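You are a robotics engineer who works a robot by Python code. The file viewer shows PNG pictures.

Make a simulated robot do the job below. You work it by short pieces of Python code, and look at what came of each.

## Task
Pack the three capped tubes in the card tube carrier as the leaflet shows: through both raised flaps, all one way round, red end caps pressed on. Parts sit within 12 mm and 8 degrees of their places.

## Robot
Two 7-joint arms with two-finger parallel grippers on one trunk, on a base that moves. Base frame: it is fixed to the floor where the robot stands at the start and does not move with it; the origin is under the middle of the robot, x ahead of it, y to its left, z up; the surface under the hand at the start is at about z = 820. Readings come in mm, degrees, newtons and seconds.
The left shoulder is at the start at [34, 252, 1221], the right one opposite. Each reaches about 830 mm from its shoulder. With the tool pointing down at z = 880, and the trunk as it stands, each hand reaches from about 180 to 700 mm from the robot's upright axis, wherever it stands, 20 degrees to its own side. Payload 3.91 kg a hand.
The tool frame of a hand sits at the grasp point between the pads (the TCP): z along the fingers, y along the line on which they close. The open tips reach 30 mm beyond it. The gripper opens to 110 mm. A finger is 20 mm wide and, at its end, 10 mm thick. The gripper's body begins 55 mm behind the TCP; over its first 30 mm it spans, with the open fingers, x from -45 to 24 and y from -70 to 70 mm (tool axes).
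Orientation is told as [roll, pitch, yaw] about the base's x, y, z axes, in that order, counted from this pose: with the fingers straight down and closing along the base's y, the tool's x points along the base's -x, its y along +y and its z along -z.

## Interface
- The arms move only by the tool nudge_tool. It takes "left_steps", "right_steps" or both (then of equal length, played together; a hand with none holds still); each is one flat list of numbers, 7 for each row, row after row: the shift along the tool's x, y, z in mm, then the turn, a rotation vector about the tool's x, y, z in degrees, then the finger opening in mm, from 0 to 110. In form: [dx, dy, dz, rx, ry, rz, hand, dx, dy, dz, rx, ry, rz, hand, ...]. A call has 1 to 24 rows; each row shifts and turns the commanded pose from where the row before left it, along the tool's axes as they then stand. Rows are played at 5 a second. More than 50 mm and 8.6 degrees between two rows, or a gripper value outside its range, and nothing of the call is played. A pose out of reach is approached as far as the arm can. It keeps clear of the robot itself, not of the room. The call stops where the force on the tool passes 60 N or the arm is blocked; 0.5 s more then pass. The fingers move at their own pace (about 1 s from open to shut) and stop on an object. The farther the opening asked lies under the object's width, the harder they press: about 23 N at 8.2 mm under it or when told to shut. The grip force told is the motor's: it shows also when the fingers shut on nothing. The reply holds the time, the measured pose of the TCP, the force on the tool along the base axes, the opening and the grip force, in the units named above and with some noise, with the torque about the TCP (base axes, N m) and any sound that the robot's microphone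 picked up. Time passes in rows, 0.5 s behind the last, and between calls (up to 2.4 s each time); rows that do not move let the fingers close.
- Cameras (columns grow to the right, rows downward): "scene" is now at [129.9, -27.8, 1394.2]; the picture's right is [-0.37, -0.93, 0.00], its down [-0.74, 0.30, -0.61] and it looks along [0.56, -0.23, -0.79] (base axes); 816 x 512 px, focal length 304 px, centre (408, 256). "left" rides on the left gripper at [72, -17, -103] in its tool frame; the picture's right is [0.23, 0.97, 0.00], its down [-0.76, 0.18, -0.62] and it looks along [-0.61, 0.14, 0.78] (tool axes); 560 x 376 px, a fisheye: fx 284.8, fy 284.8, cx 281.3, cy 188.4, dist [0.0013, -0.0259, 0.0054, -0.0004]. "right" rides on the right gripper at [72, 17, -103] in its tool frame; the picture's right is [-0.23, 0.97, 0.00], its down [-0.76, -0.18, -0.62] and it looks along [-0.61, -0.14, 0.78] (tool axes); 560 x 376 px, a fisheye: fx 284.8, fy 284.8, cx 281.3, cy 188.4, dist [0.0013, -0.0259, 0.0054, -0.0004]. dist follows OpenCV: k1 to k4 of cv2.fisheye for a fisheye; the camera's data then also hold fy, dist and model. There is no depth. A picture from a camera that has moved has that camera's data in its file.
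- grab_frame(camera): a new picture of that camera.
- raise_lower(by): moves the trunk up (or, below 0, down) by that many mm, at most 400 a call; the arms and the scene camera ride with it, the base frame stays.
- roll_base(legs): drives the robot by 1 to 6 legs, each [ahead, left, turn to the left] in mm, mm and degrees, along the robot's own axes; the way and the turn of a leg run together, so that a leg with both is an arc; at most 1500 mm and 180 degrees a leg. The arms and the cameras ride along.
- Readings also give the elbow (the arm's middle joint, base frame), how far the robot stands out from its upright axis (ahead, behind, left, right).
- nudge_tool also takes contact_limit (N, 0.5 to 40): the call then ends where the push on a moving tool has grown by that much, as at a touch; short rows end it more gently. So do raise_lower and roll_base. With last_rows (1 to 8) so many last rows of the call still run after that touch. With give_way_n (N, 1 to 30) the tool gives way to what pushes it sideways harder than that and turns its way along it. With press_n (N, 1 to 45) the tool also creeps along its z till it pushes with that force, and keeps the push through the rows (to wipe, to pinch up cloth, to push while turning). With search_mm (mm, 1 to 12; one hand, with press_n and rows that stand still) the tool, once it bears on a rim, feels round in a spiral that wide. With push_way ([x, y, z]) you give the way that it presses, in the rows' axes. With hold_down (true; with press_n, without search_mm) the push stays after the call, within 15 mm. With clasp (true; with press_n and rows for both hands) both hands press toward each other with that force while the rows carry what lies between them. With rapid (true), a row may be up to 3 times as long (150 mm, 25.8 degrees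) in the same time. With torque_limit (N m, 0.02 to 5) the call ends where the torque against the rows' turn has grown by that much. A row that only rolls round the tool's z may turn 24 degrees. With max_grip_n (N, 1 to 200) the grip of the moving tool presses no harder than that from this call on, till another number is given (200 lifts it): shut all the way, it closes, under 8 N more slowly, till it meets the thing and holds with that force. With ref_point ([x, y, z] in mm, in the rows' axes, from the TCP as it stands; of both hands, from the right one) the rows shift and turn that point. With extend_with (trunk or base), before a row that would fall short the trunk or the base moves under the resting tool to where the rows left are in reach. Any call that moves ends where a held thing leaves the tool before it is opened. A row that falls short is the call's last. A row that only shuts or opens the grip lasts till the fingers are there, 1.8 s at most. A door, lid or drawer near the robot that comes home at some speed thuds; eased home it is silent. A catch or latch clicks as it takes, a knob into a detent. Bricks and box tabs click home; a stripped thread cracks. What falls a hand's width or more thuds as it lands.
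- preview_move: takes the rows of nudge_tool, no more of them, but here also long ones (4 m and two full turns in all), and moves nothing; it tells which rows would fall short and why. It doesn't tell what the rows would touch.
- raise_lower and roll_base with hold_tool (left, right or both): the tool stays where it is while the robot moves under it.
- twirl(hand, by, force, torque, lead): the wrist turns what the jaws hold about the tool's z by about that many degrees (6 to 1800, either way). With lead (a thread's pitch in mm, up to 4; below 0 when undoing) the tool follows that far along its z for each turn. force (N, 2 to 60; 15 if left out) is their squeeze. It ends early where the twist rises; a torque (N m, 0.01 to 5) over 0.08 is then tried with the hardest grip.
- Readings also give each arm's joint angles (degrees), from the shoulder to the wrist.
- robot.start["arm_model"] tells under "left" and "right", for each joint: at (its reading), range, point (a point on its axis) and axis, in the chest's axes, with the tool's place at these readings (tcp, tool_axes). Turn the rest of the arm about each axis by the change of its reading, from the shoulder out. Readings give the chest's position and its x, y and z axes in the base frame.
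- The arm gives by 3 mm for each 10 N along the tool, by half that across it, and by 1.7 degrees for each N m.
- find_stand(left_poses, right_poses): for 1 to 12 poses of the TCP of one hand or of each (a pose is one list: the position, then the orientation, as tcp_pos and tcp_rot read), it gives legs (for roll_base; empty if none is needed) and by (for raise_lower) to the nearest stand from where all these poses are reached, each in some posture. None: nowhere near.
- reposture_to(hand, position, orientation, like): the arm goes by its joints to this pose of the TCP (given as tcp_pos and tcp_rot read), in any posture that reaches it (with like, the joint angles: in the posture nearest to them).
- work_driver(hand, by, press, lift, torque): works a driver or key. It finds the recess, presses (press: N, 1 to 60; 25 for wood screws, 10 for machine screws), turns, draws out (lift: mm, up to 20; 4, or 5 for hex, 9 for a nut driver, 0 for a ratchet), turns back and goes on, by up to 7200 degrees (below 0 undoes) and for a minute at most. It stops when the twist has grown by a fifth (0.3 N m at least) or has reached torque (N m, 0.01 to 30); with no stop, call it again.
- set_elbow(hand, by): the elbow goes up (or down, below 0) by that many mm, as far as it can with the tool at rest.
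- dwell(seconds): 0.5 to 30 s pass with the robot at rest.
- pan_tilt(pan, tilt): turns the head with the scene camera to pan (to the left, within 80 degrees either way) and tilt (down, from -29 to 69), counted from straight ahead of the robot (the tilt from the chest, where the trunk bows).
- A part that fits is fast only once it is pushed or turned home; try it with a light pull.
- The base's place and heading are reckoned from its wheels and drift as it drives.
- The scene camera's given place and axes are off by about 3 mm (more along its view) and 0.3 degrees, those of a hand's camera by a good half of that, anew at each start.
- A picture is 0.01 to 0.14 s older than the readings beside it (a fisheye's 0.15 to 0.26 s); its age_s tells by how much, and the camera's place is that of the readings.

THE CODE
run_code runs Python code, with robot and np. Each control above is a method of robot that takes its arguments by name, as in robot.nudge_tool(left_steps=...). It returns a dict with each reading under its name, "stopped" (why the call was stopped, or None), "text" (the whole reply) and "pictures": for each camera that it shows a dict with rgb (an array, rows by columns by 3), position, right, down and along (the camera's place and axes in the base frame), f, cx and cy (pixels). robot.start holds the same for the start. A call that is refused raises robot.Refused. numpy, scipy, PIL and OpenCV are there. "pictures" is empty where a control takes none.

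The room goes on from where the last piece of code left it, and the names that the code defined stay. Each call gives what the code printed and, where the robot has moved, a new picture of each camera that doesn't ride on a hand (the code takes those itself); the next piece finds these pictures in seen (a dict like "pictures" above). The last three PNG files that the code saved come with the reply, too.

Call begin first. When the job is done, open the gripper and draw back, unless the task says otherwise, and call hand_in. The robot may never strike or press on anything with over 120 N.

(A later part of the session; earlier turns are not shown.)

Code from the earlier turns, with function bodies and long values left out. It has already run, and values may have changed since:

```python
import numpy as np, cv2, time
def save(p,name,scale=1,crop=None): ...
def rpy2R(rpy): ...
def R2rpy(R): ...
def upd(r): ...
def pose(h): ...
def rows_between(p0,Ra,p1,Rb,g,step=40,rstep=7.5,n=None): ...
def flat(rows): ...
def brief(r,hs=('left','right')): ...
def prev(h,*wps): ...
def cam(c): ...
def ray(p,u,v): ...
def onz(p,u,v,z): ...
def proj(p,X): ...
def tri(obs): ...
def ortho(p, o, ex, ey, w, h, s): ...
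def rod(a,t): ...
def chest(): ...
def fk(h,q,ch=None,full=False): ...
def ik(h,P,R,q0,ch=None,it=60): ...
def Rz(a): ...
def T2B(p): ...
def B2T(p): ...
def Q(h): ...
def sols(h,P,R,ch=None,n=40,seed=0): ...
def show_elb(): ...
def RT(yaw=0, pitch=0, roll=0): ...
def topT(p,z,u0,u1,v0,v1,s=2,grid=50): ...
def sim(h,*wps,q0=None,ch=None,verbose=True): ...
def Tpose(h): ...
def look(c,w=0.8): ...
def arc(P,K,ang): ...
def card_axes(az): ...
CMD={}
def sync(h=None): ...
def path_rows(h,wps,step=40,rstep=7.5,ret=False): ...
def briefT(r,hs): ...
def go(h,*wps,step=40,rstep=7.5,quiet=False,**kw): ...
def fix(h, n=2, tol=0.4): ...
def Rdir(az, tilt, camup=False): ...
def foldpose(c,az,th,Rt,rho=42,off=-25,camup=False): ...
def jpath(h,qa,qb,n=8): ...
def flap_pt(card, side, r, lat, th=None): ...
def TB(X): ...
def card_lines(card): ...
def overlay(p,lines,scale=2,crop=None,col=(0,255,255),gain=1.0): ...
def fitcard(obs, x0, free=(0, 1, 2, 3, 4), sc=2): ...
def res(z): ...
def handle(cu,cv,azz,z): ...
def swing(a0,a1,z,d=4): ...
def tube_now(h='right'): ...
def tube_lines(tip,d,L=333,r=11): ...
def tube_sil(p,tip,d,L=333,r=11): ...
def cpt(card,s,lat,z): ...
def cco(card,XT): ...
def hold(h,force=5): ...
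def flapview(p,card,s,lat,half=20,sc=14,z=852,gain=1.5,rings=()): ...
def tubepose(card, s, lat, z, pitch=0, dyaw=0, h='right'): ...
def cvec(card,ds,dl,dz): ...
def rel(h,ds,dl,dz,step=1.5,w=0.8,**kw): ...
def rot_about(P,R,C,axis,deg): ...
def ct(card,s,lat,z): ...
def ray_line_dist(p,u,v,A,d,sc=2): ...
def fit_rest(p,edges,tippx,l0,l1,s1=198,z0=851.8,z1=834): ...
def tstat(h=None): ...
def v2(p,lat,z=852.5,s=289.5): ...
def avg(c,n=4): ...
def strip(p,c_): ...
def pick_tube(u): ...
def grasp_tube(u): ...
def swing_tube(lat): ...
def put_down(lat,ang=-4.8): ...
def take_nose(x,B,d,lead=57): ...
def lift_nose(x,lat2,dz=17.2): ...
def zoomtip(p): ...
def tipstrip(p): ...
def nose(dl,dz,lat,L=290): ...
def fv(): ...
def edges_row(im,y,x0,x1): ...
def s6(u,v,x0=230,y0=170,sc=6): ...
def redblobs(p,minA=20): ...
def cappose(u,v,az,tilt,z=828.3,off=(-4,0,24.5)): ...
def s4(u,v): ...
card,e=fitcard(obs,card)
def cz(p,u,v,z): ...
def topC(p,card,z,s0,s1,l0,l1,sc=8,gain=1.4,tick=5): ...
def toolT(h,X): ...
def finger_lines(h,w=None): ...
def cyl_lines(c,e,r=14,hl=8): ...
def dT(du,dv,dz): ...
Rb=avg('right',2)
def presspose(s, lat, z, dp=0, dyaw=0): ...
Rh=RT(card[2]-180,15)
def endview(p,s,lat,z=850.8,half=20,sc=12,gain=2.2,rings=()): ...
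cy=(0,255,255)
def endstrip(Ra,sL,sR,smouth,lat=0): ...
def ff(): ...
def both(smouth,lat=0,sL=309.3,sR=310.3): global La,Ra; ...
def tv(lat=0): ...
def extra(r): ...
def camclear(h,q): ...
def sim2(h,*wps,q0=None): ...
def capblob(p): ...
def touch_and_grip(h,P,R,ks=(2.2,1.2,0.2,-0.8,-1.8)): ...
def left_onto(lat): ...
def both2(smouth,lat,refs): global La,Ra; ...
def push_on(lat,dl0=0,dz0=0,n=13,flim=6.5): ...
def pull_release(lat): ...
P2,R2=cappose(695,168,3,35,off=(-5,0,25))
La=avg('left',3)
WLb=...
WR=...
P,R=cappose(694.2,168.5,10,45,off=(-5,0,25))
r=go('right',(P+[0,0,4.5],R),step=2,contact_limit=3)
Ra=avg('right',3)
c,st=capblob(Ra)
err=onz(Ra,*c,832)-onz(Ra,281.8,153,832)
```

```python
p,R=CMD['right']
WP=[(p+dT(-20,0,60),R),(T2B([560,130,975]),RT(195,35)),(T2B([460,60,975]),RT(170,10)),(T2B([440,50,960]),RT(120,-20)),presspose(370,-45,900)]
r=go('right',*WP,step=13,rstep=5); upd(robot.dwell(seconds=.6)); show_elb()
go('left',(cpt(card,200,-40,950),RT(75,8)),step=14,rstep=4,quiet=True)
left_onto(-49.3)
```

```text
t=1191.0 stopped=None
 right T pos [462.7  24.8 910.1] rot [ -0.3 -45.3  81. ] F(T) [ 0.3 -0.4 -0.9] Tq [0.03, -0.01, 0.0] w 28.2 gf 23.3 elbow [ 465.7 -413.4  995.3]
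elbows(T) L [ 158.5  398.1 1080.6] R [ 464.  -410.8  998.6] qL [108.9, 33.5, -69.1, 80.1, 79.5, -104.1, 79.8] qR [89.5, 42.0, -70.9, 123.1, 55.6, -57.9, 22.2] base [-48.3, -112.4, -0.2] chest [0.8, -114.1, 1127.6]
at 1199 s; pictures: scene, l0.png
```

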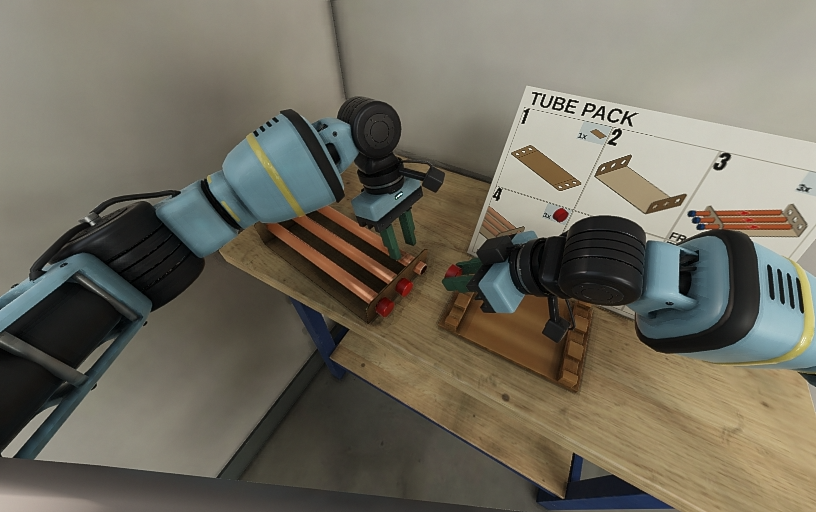

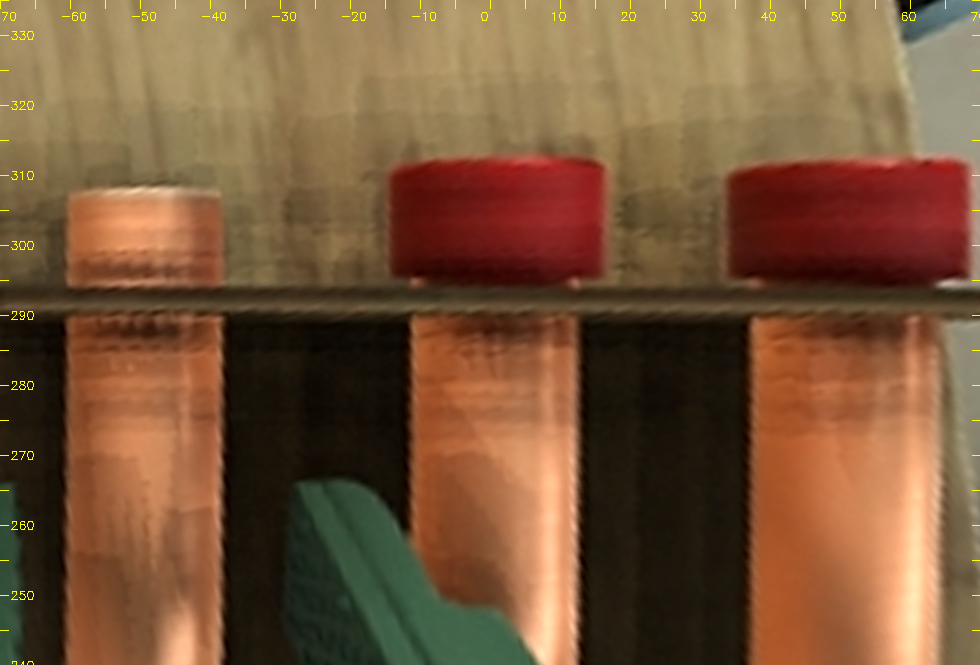

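```python
r=go('left',(cpt(card,257,-49.3,864),Rh),step=2.5,contact_limit=3); upd(robot.dwell(seconds=.7))
go('left',(None,None,0),quiet=True); r=upd(robot.dwell(seconds=1)); print(r['left_grip_width'],r['left_mean force'])
rel('left',1.5,0,0.2,step=0.5); ff()
go('right',presspose(345,-50,883),step=4,quiet=True); upd(robot.dwell(seconds=.7))
Rv1=avg('right',3)
r=go('right',presspose(326,-50.5,853),step=2.5,contact_limit=3); upd(robot.dwell(seconds=.8)); show_elb()
refs=[(311.3,1,14),(311,51,14)]
save(np.hstack([endview(Rv1,s,l,rings=[(0,0,r,cy)],sc=9) for s,l,r in refs+[(309,-49.3,11)]]),'r0.png')
save(both2(318,-49.3,refs),'r.png')
```

```text
t=1202.5 stopped=None
 left T pos [493.  155.6 860.6] rot [ 0.1 15.2 80.9] F(T) [ 0.4  0.1 -0.4] Tq [-0.02, 0.02, 0.0] w 33.0 gf 0.0 elbow [ 216.5  321.9 1012.1]
21.2 [-0.11, 0.06, 0.14]
t 1207 FR [0.2 0.1 0.3] FL [-0.3  0.4 -0.3] cap [370.2 -42.1 896.2] left tcp [258.8 -52.  860.5] w 28.2 21.2
t=1213.1 stopped=None
 right T pos [474.8  65.9 863.4] rot [  0.1 -45.   80.8] F(T) [ 0.3  0.6 -0.4] Tq [0.01, 0.0, 0.0] w 28.2 gf 22.9 elbow [ 463.2 -374.9  975.7]
elbows(T) L [ 217.4  320.4 1014.3] R [ 463.2 -374.9  975.7] qL [97.6, 16.0, -68.5, 72.9, 80.8, -93.3, 109.7] qR [87.2, 34.5, -74.3, 112.5, 51.4, -53.6, 20.0] base [-48.3, -112.4, -0.2] chest [0.7, -113.6, 1128.1]
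t 1214 FR [ 0.1 -0.2 -0.1] FL [-0.1 -0.  -0.2] cap [327.9 -47.  849.3] left tcp [258.7 -52.  860.4] w 28.2 21.2
at 1214 s; pictures: scene, r0.png, r.png
```

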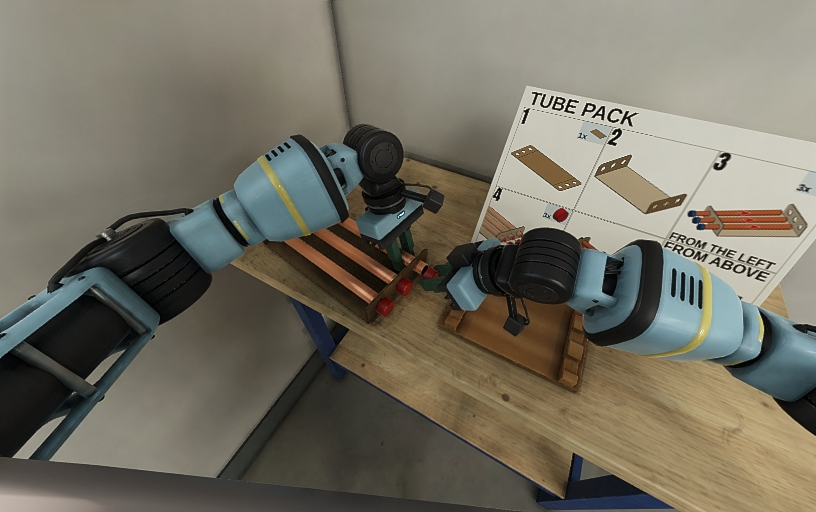

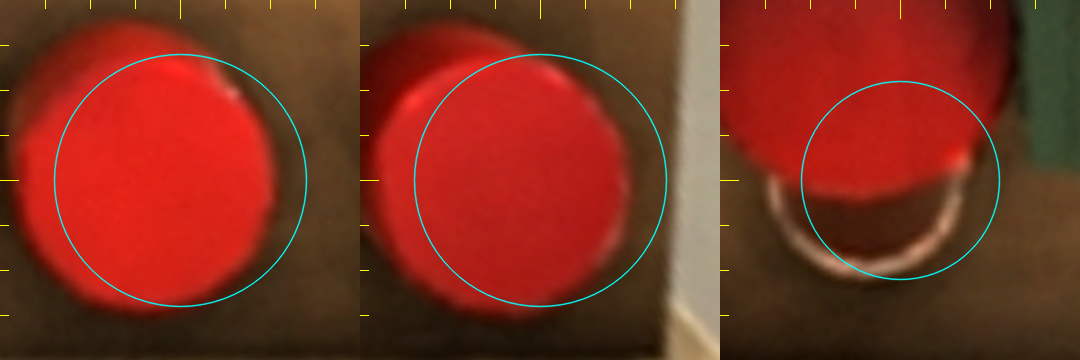

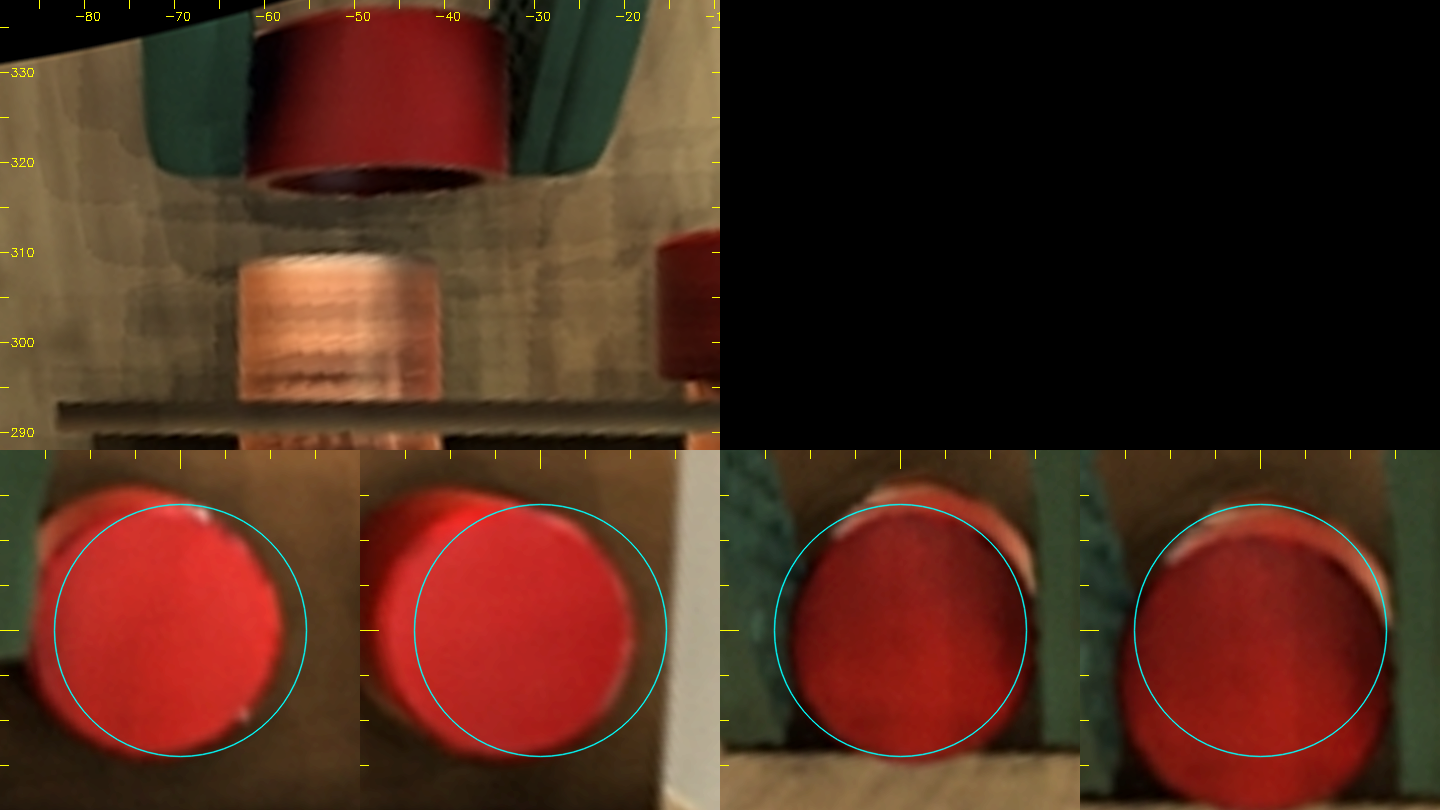

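```python
rel('right',-5.5,-3.4,1.1,step=0.7); refs=[(311.3,-1.3,14),(311,48.7,14)]; save(both2(312,-51.6,refs),'r.png')
```

```text
t 1217 FR [ 0.1 -0.1  0.1] FL [-0.1  0.2 -0. ] cap [320.8 -50.3 851.7] left tcp [258.7 -52.  860.4] w 28.2 21.2
at 1217 s; pictures: scene, r.png
```

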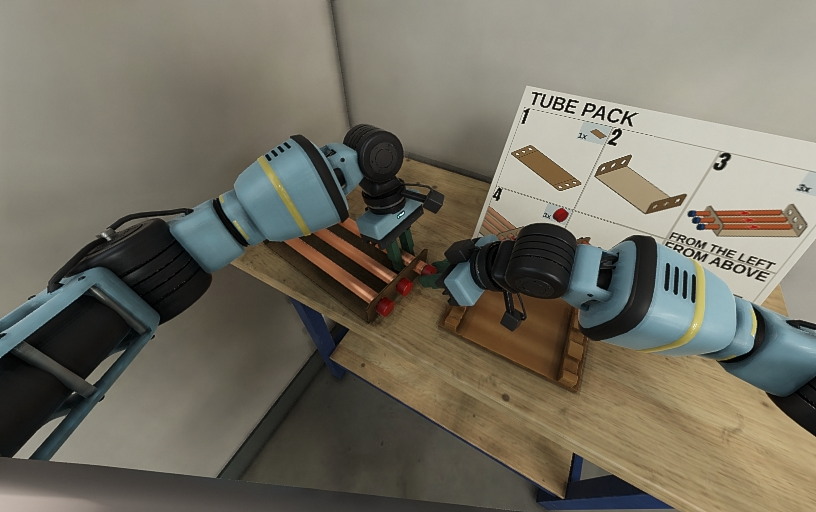

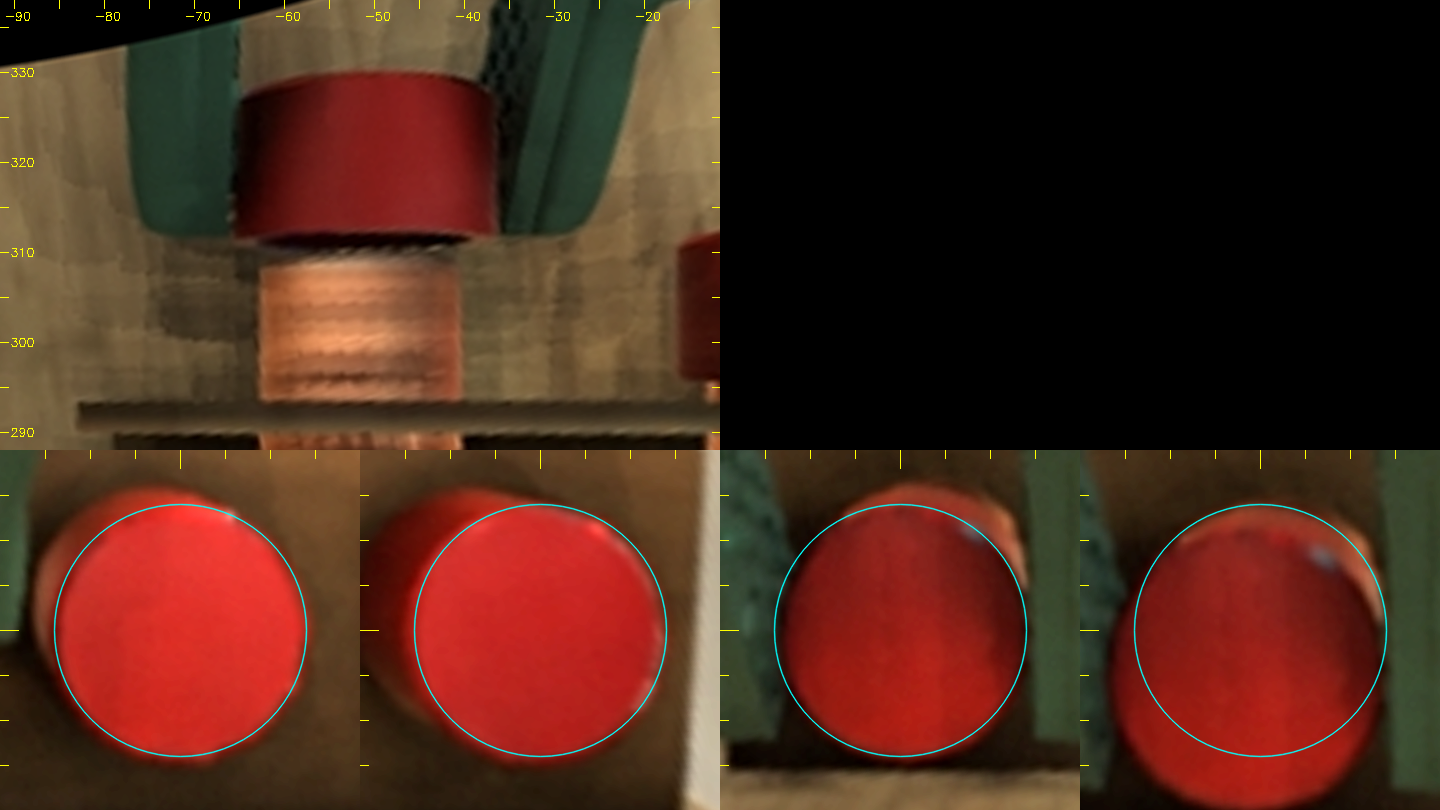

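```python
print(push_on(-51.6,-0.5,0.2))
```

```text
t 1219 FR [-0.1 -0.1 -0.1] FL [ 0.1  0.1 -0.1] cap [319.5 -49.1 851. ] left tcp [258.7 -52.  860.4] w 28.2 21.2
t 1221 FR [-0.3  0.1  0.1] FL [0.3 0.1 0. ] cap [316.3 -51.4 851.5] left tcp [258.7 -52.  860.4] w 28.2 21.2
t 1224 FR [ 0.3 -0.1  0.6] FL [-0.7  0.2 -0. ] cap [314.  -52.  852.3] left tcp [258.6 -52.  860.3] w 28.2 21.2
t 1226 FR [ 0.3 -1.2  0.6] FL [-0.1  1.1  0. ] cap [311.3 -51.2 852.9] left tcp [258.7 -51.9 860.2] w 28.2 21.2
t 1228 FR [ 0.6 -0.9  0.7] FL [-0.7  0.6  0.1] cap [309.9 -51.1 851.6] left tcp [258.6 -52.  860.2] w 28.2 21.2
t 1230 FR [ 0.1 -0.8  0.7] FL [-0.4  0.9 -0.1] cap [308.6 -50.1 851.3] left tcp [257.8 -51.7 860.6] w 28.2 21.2
t 1232 FR [ 0.3 -0.4  0.3] FL [-0.  -0.1  0.1] cap [307.3 -51.  851.9] left tcp [257.9 -51.7 860.7] w 28.2 21.2
t 1235 FR [ 0.1 -1.8  1.5] FL [-0.6  1.3 -0.1] cap [304.6 -51.1 853.2] left tcp [257.8 -51.6 860.5] w 28.2 21.2
   >> heard: snap
t 1237 FR [ 3.1 -1.   2.2] FL [-2.4  1.2  0.1] cap [303.3 -52.1 852.9] left tcp [256.  -51.2 861.2] w 28.2 21.2
t 1239 FR [7.  0.1 2.3] FL [-5.9  0.4 -0.1] cap [302.7 -51.  852.1] left tcp [255.4 -50.5 861.3] w 28.2 21.2
True
at 1239 s; pictures: scene, l.png
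```

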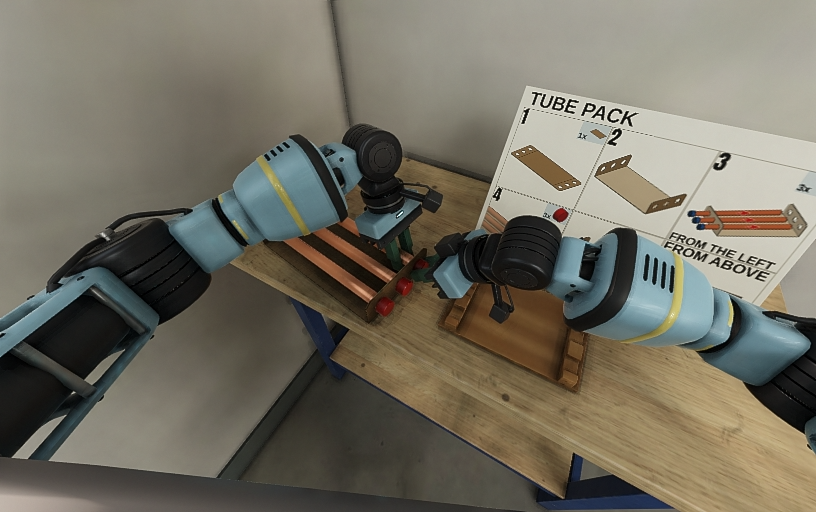

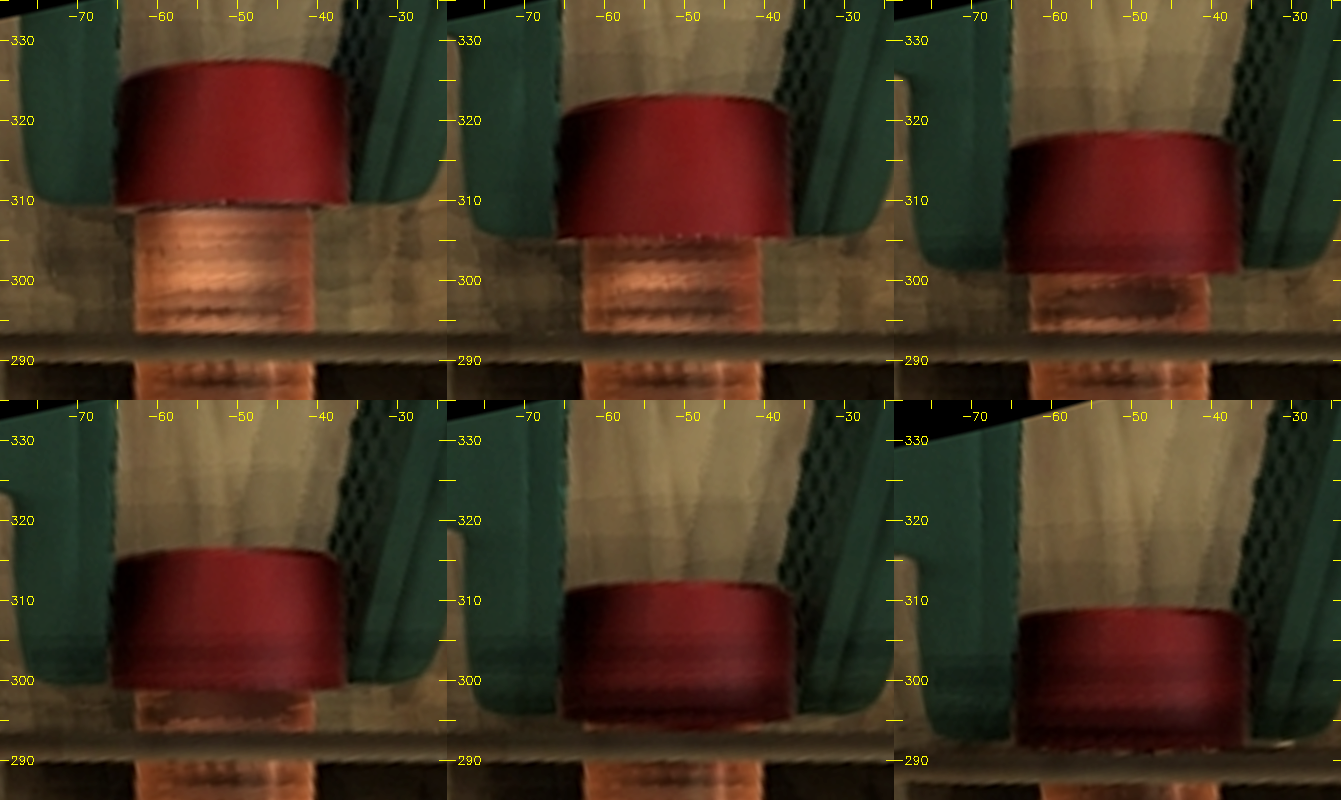

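```python
pull_release(-51)
go('right',presspose(400,-20,935),step=8,quiet=True)
go('left',(cpt(card,262,0,935),RT(80,10)),step=8,rstep=3,quiet=True); upd(robot.dwell(seconds=1))
LR=avg('left',3); save(overlay(LR,card_lines(card),gain=1.5,scale=4,crop=(130,0,450,230)),'l1.png')
W=[(cpt(card,200,3,948),RT(20,-12)),(cpt(card,130,0,948),RT(-45,-14)),(cpt(card,40,0,935),RT(-100,12))]
sim2('left',*W); go('left',*W,step=14,rstep=6); upd(robot.dwell(seconds=1))
LB=avg('left',3); save(overlay(LB,card_lines(card),gain=1.5,scale=4,crop=(130,0,450,230)),'l2.png')
```

```text
t 1242 FR [ 1.1 -0.8  2.6] FL [-1.9  1.5 -0.2] cap [304.3 -51.7 851.4] left tcp [257.6 -52.1 861.6] w 28.2 21.2
t 1244 FR [-2.8 -1.9  2.5] FL [2.1 1.7 0.1] cap [304.9 -49.8 851. ] left tcp [258.5 -50.2 861.1] w 28.2 21.2
t 1246 FR [-5.2 -2.2  0.8] FL [4.6 2.5 0.2] cap [305.9 -50.3 850.7] left tcp [260.5 -50.  860.7] w 28.2 21.2
t 1248 FR [-1.1 -0.9  2.9] FL [2.6 1.5 0.1] cap [306.3 -51.1 851.1] left tcp [259.7 -50.4 861.4] w 28.2 21.2
t 1256 FR [-0.2 -0.1 -0.3] FL [0.3 0.2 0. ] cap [342.6 -49.5 894.2] left tcp [258.2 -51.3 861.5] w 37.1 20.9
ok [107.9  31.1 -73.6 100.   72.2 -96.6  61.1] elbow [ 171.4  390.  1072.4] wrist [ 412.3  207.  1133.9] camclear 999
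ok [107.6  37.4 -71.3  86.8  85.8 -88.5 -21.5] elbow [ 141.6  412.4 1075.7] wrist [ 431.2  321.6 1132.4] camclear 81
ok [115.   32.5 -83.6  73.1  74.  -94.7 -84.6] elbow [ 168.5  396.1 1104.3] wrist [ 471.4  339.  1120.9] camclear 81
t=1274.3 stopped=None
 left T pos [479.8 379.7 932. ] rot [  -0.1   11.8 -100.2] F(T) [ 0.2  1.  -0.8] Tq [-0.02, 0.03, -0.04] w 33.0 gf 0.2 elbow [ 167.2  397.4 1101.1]
at 1275 s; pictures: scene, l.png, l1.png, l2.png
```

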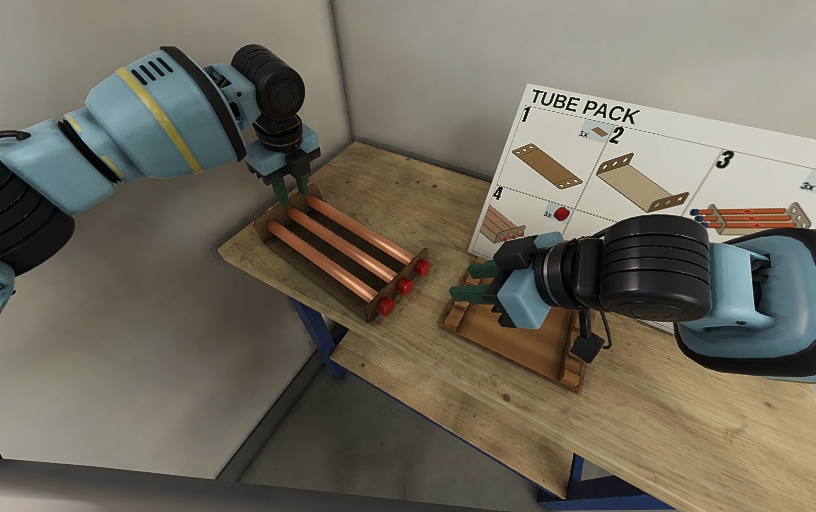

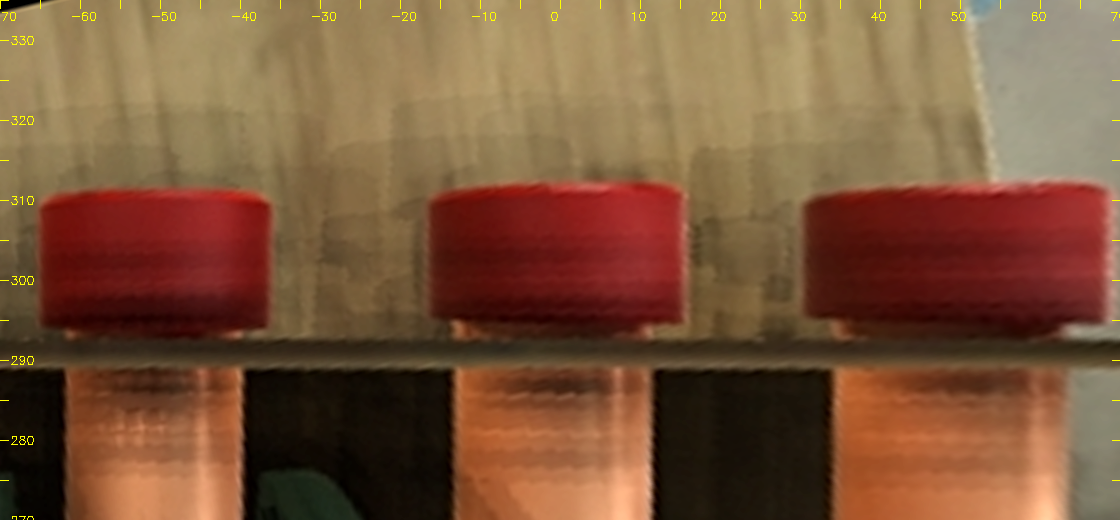

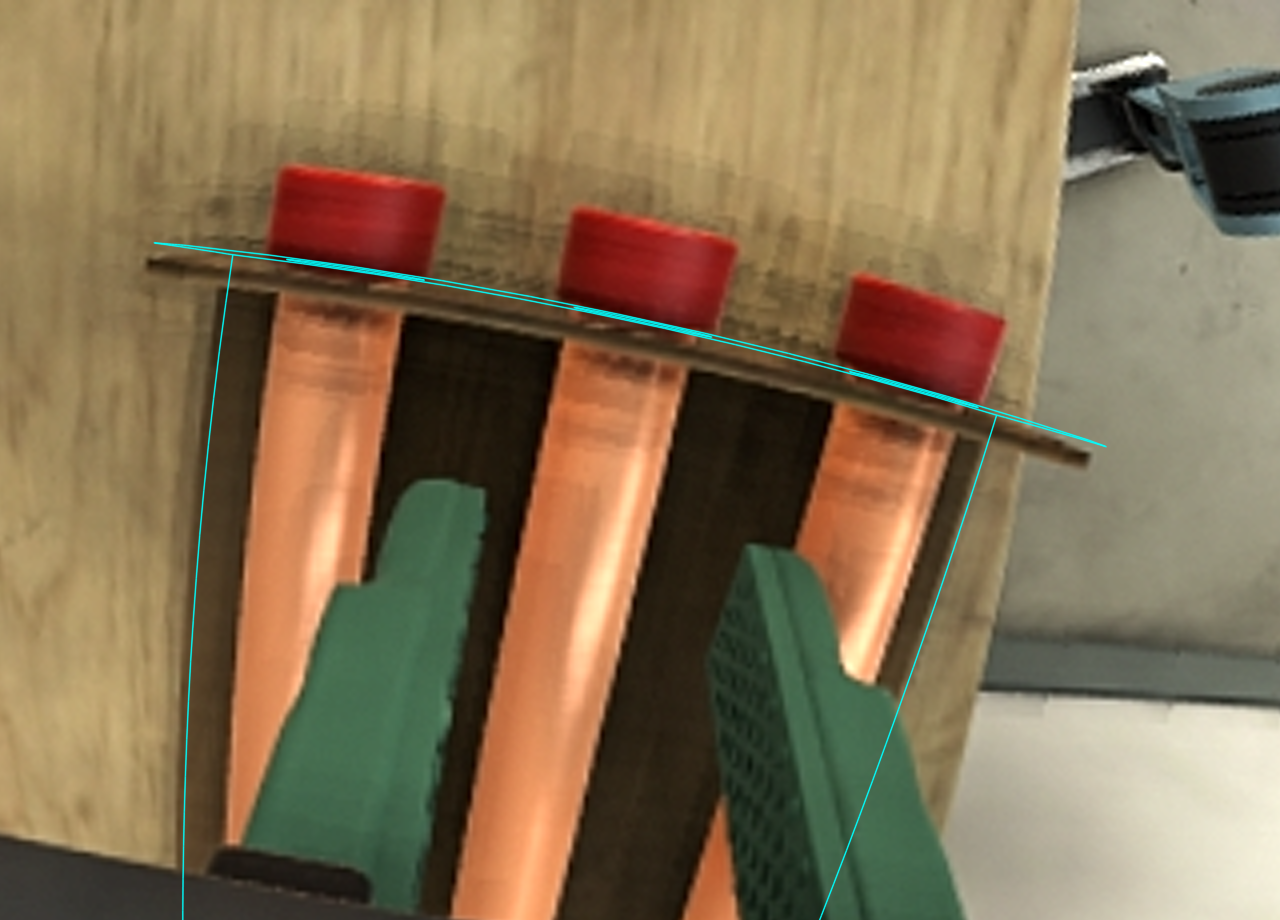

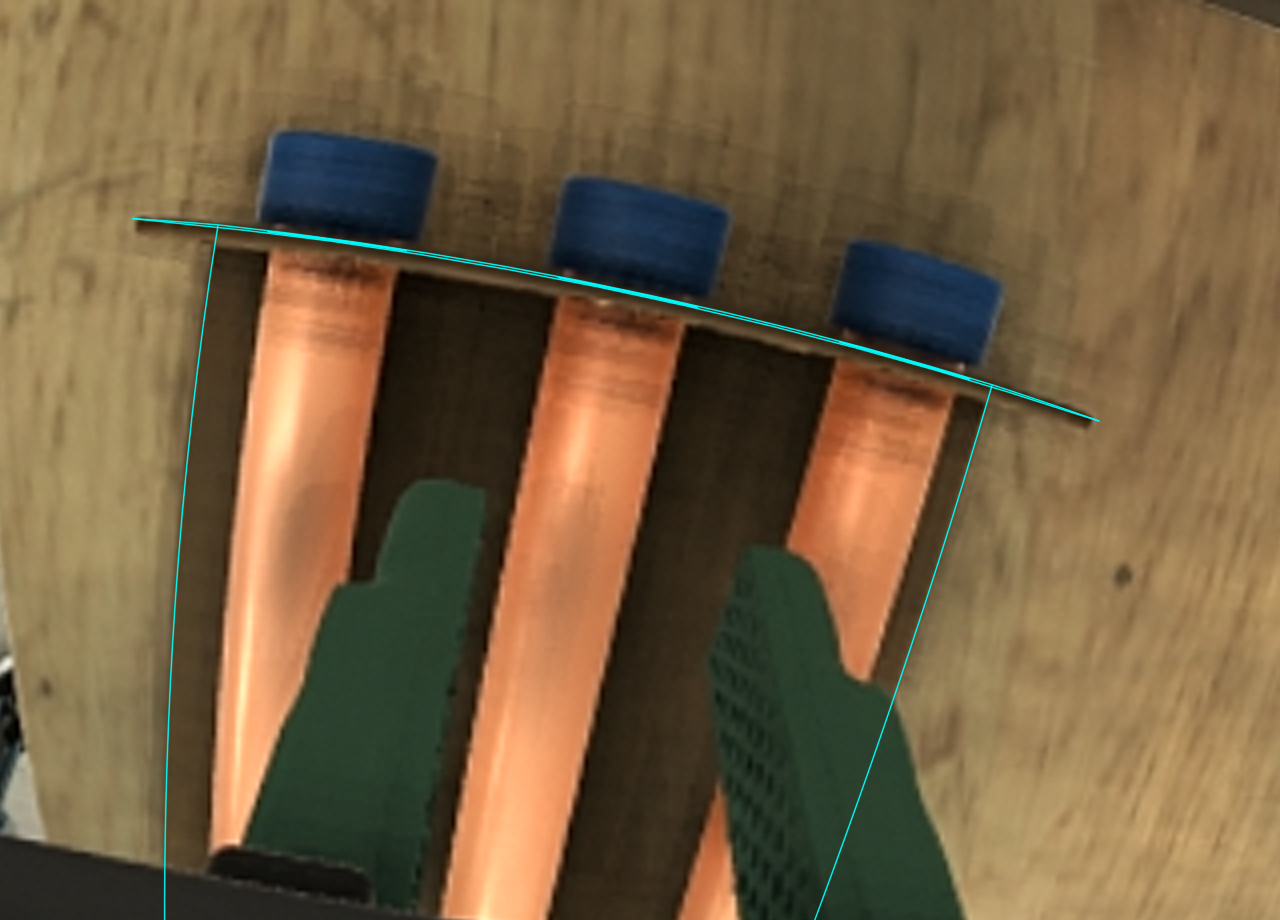

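```python
go('left',(cpt(card,75,0,940),RT(-100,24)),step=8,rstep=3,quiet=True); upd(robot.dwell(seconds=1))
LB2=avg('left',3); print(cco(card,B2T(LB2['position'])))
save(np.hstack([topC(LB2,card,823,-25,25,-90,90,4,gain=2.5),topC(LB2,card,880,-25,25,-90,90,4,gain=2.5)]),'l1.png')
save(overlay(LB2,card_lines(card),gain=1.8,scale=4,crop=(130,0,450,200)),'l2.png')
Rs=Rdir(card[2]+90,48); camT=cpt(card,290,235,940); Ps=camT-Rs@np.array([72,17,-103.]); print(cco(card,B2T(Ps)),B2T(Ps))
WS=[(T2B([380,60,960]),RT(40,-40)),(Ps+[0,0,15],Rs),(Ps,Rs)]
sim2('right',*WS); prev('right',*WS)
```

```text
[  47.6   15.6 1061.8]
[307.  112.6 911.6] [324.  132.6 911.6]
ok [  97.    13.6  -74.3  129.3   36.9 -108.9   79.7] elbow [ 469.1 -244.2 1000.9] wrist [ 286.4  -18.5 1105.6] camclear 999
ok [ 121.8  -18.1 -100.2   93.9   67.6 -113.   142.1] elbow [ 392.5  -79.6 1126.9] wrist [ 198.5  153.1 1067.9] camclear 999
ok [ 120.5  -18.3 -101.8   93.5   66.5 -111.9  142.7] elbow [ 391.6  -78.5 1118.8] wrist [ 198.4  153.1 1052.9] camclear 999
right hand would fall short: row 4, 5 (row 4: the arm would meet the robot's body; short by 9.0 mm and 4.0 degrees; the last pose is in reach with the trunk moved by 50.0 mm; with extend_with the robot looks for a place from which the rows are in reach)
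at 1278 s; pictures: scene, l1.png, l2.png
```

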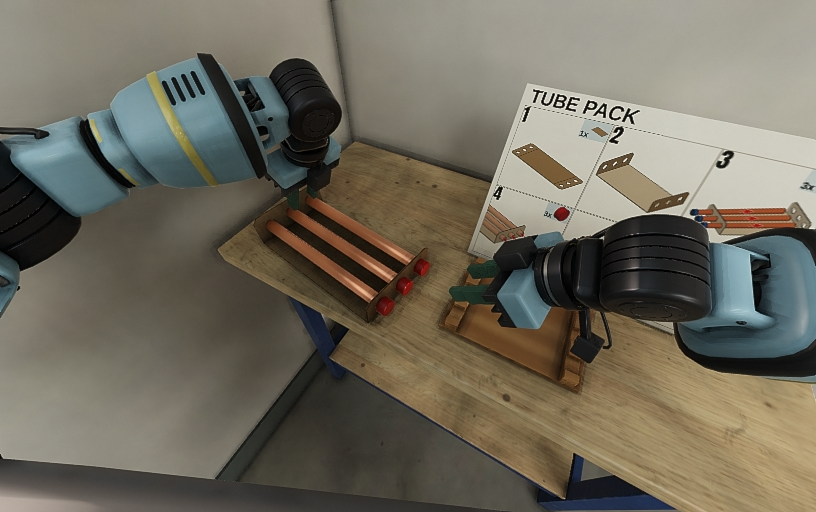

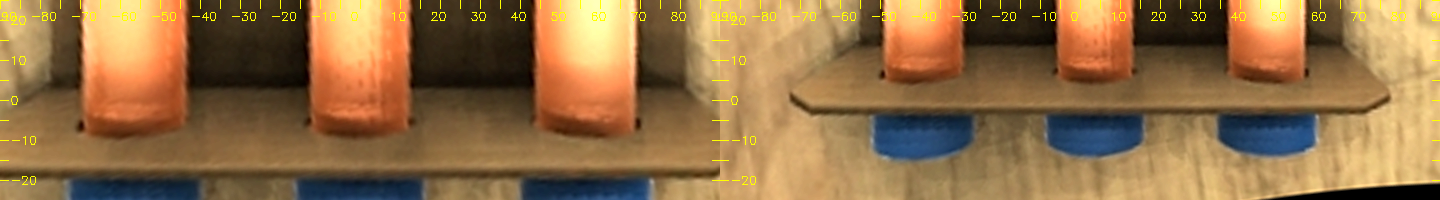

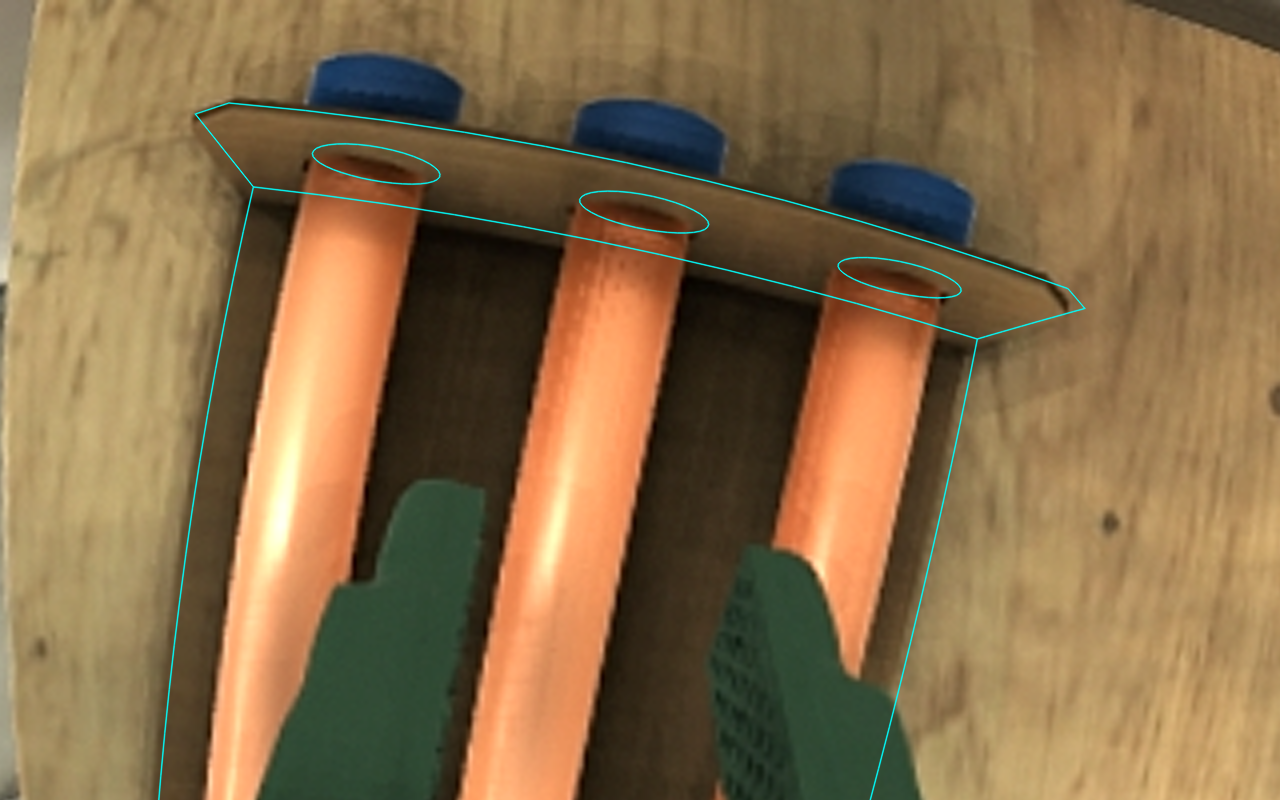

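```python
W=[(cpt(card,130,0,948),RT(-45,-14)),(cpt(card,180,3,948),RT(20,-12)),(cpt(card,216,0,940),RT(80,24))]
sim2('left',*W); go('left',*W,step=14,rstep=6,quiet=True); upd(robot.dwell(seconds=1))
LR2=avg('left',3); print(cco(card,B2T(LR2['position'])))
def prof(p,z,s0,s1,lats=(-25,25)):
    ss=np.arange(s0,s1,0.1); out=0
    for l in lats:
        for dl in np.linspace(-6,6,13):
            uv=proj(p,np.array([cpt(card,s,l+dl,z) for s in ss])).astype(np.float32)
            out=out+cv2.remap(p['rgb'].astype(np.float32).mean(2),uv[None,:,0],uv[None,:,1],cv2.INTER_CUBIC)[0]
    return ss,out/(13*len(lats))
def flapmeas(p,red,sc=9):
    s0,s1=(275,305) if red else (-14,16)
    return np.hstack([topC(p,card,822.5,s0,s1,-40,40,sc,gain=2.6,tick=1),topC(p,card,880,s0,s1,-40,40,sc,gain=2.2,tick=1)])
save(np.vstack([flapmeas(LR2,True),flapmeas(LB2,False)]),'l1.png')
```

```text
ok [106.7  36.9 -68.7  86.8  84.7 -90.3 -21.5] elbow [ 143.1  411.4 1067.1] wrist [ 431.2  321.6 1132.4] camclear 77
ok [107.   32.  -71.1  98.3  71.4 -97.6  57.6] elbow [ 165.7  394.4 1064.6] wrist [ 415.5  226.8 1133.9] camclear 78
ok [  99.8   26.7  -59.9   81.8   93.2 -100.9  109.4] elbow [ 180.6  372.1 1029.7] wrist [ 463.2  280.3 1113.6] camclear 999
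[ 238.4  -18.4 1061.5]
at 1286 s; pictures: scene, l1.png
```

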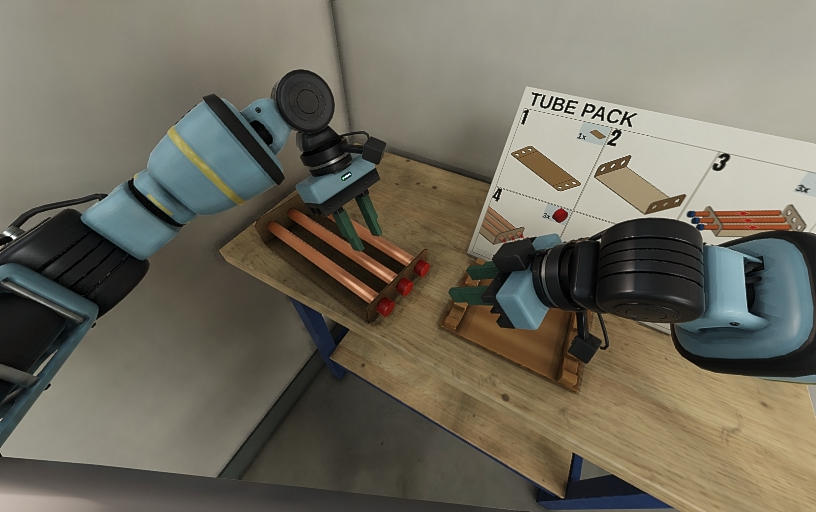

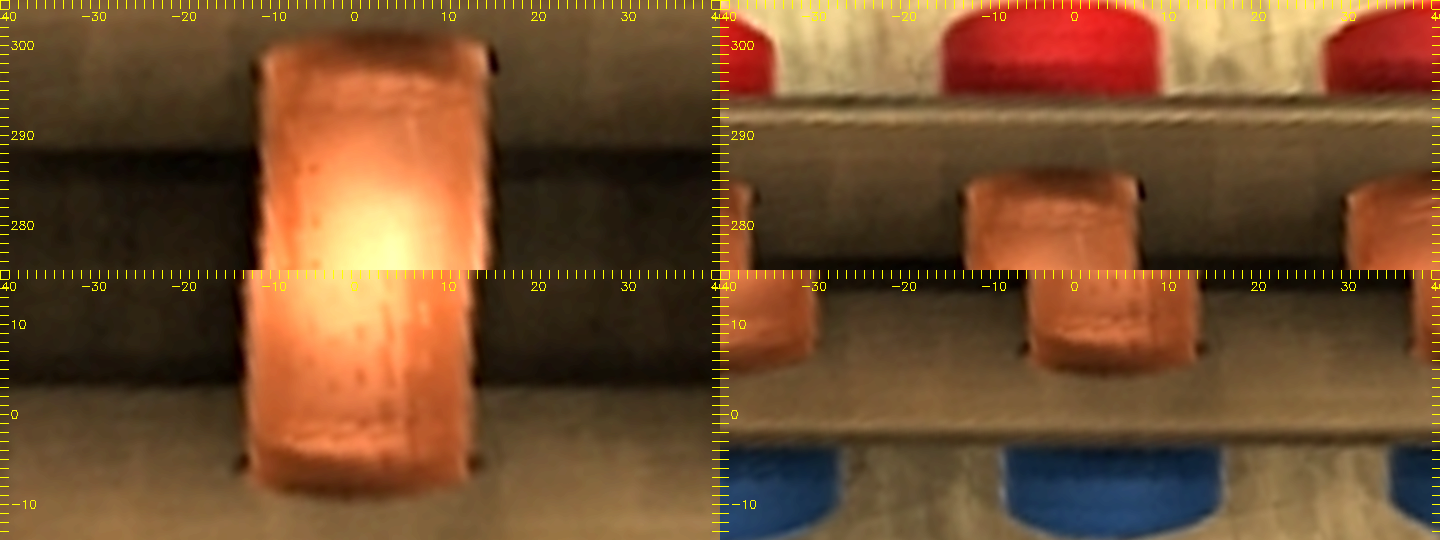

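```python
Rl=RT(card[2]-180,-15); Rr=RT(card[2]-180,-45)
WLp=[(cpt(card,100,20,950),RT(80,-5),0),(cpt(card,-17,24.5,935),Rl)]
sim2('left',*WLp,(cpt(card,-17,24.5,896),Rl))
go('left',*WLp,step=12,rstep=4); upd(robot.dwell(seconds=.8))
r=go('left',(cpt(card,-17,24.5,898),Rl),step=2.5,contact_limit=2); upd(robot.dwell(seconds=.8))
go('right',(cpt(card,345,23,900),Rr,0),step=7,quiet=True); upd(robot.dwell(seconds=.8))
r=go('right',(cpt(card,329,23,892),Rr),step=1.5,contact_limit=2); upd(robot.dwell(seconds=.8))
def bluev(p): return np.hstack([topC(p,card,822.5,-14,16,-45,5,9,gain=2.6,tick=1),topC(p,card,880,-14,16,-45,45,9,gain=2.2,tick=1)])
La=avg('left',3); save(overlay(La,card_lines(card),gain=1.5),'l.png'); save(bluev(La),'l1.png')
save(overlay(avg('scene',3),[],scale=6,crop=(330,220,490,340),gain=1.4),'s.png'); print(cco(card,Tpose('left')[0]),cco(card,Tpose('right')[0]))
```

```text
ok [ 107.2   33.6  -69.4   84.1   74.1 -104.3  102.3] elbow [ 158.6  398.2 1074.7] wrist [ 445.9  305.6 1139.3] camclear 999
ok [109.1  36.  -73.7  70.4  64.2 -97.2  87.4] elbow [ 149.1  406.3 1083.1] wrist [ 455.3  389.6 1118.5] camclear 999
ok [105.7  35.9 -74.7  69.9  62.7 -93.4  88. ] elbow [ 147.3  404.6 1065.7] wrist [ 455.3  389.6 1079.5] camclear 999
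t=1290.7 stopped=None
 left T pos [465.2 438.1 931.7] rot [  0.2 -14.9  80.7] F(T) [-0.6  0.1  0.1] Tq [0.01, -0.01, 0.01] w 0.0 gf 17.7 elbow [ 152.7  408.  1075.3]
t=1294.8 stopped=None
 left T pos [463.4 439.2 894.1] rot [  0.2 -14.9  80.7] F(T) [ 0.2 -0.1 -0.4] Tq [-0.02, 0.01, 0.0] w 0.0 gf 18.0 elbow [ 148.8  401.4 1067.3]
t=1302.8 stopped=None
 right T pos [405.4  97.7 888.2] rot [  0.1 -45.2  80.8] F(T) [-0.6  0.1 -0.2] Tq [0.01, -0.02, -0.01] w 0.0 gf 17.1 elbow [ 465.9 -327.5  969.9]
[-17.9  24.3 894.3] [328.3  26.7 888.4]
at 1304 s; pictures: scene, l.png, l1.png, s.png
```

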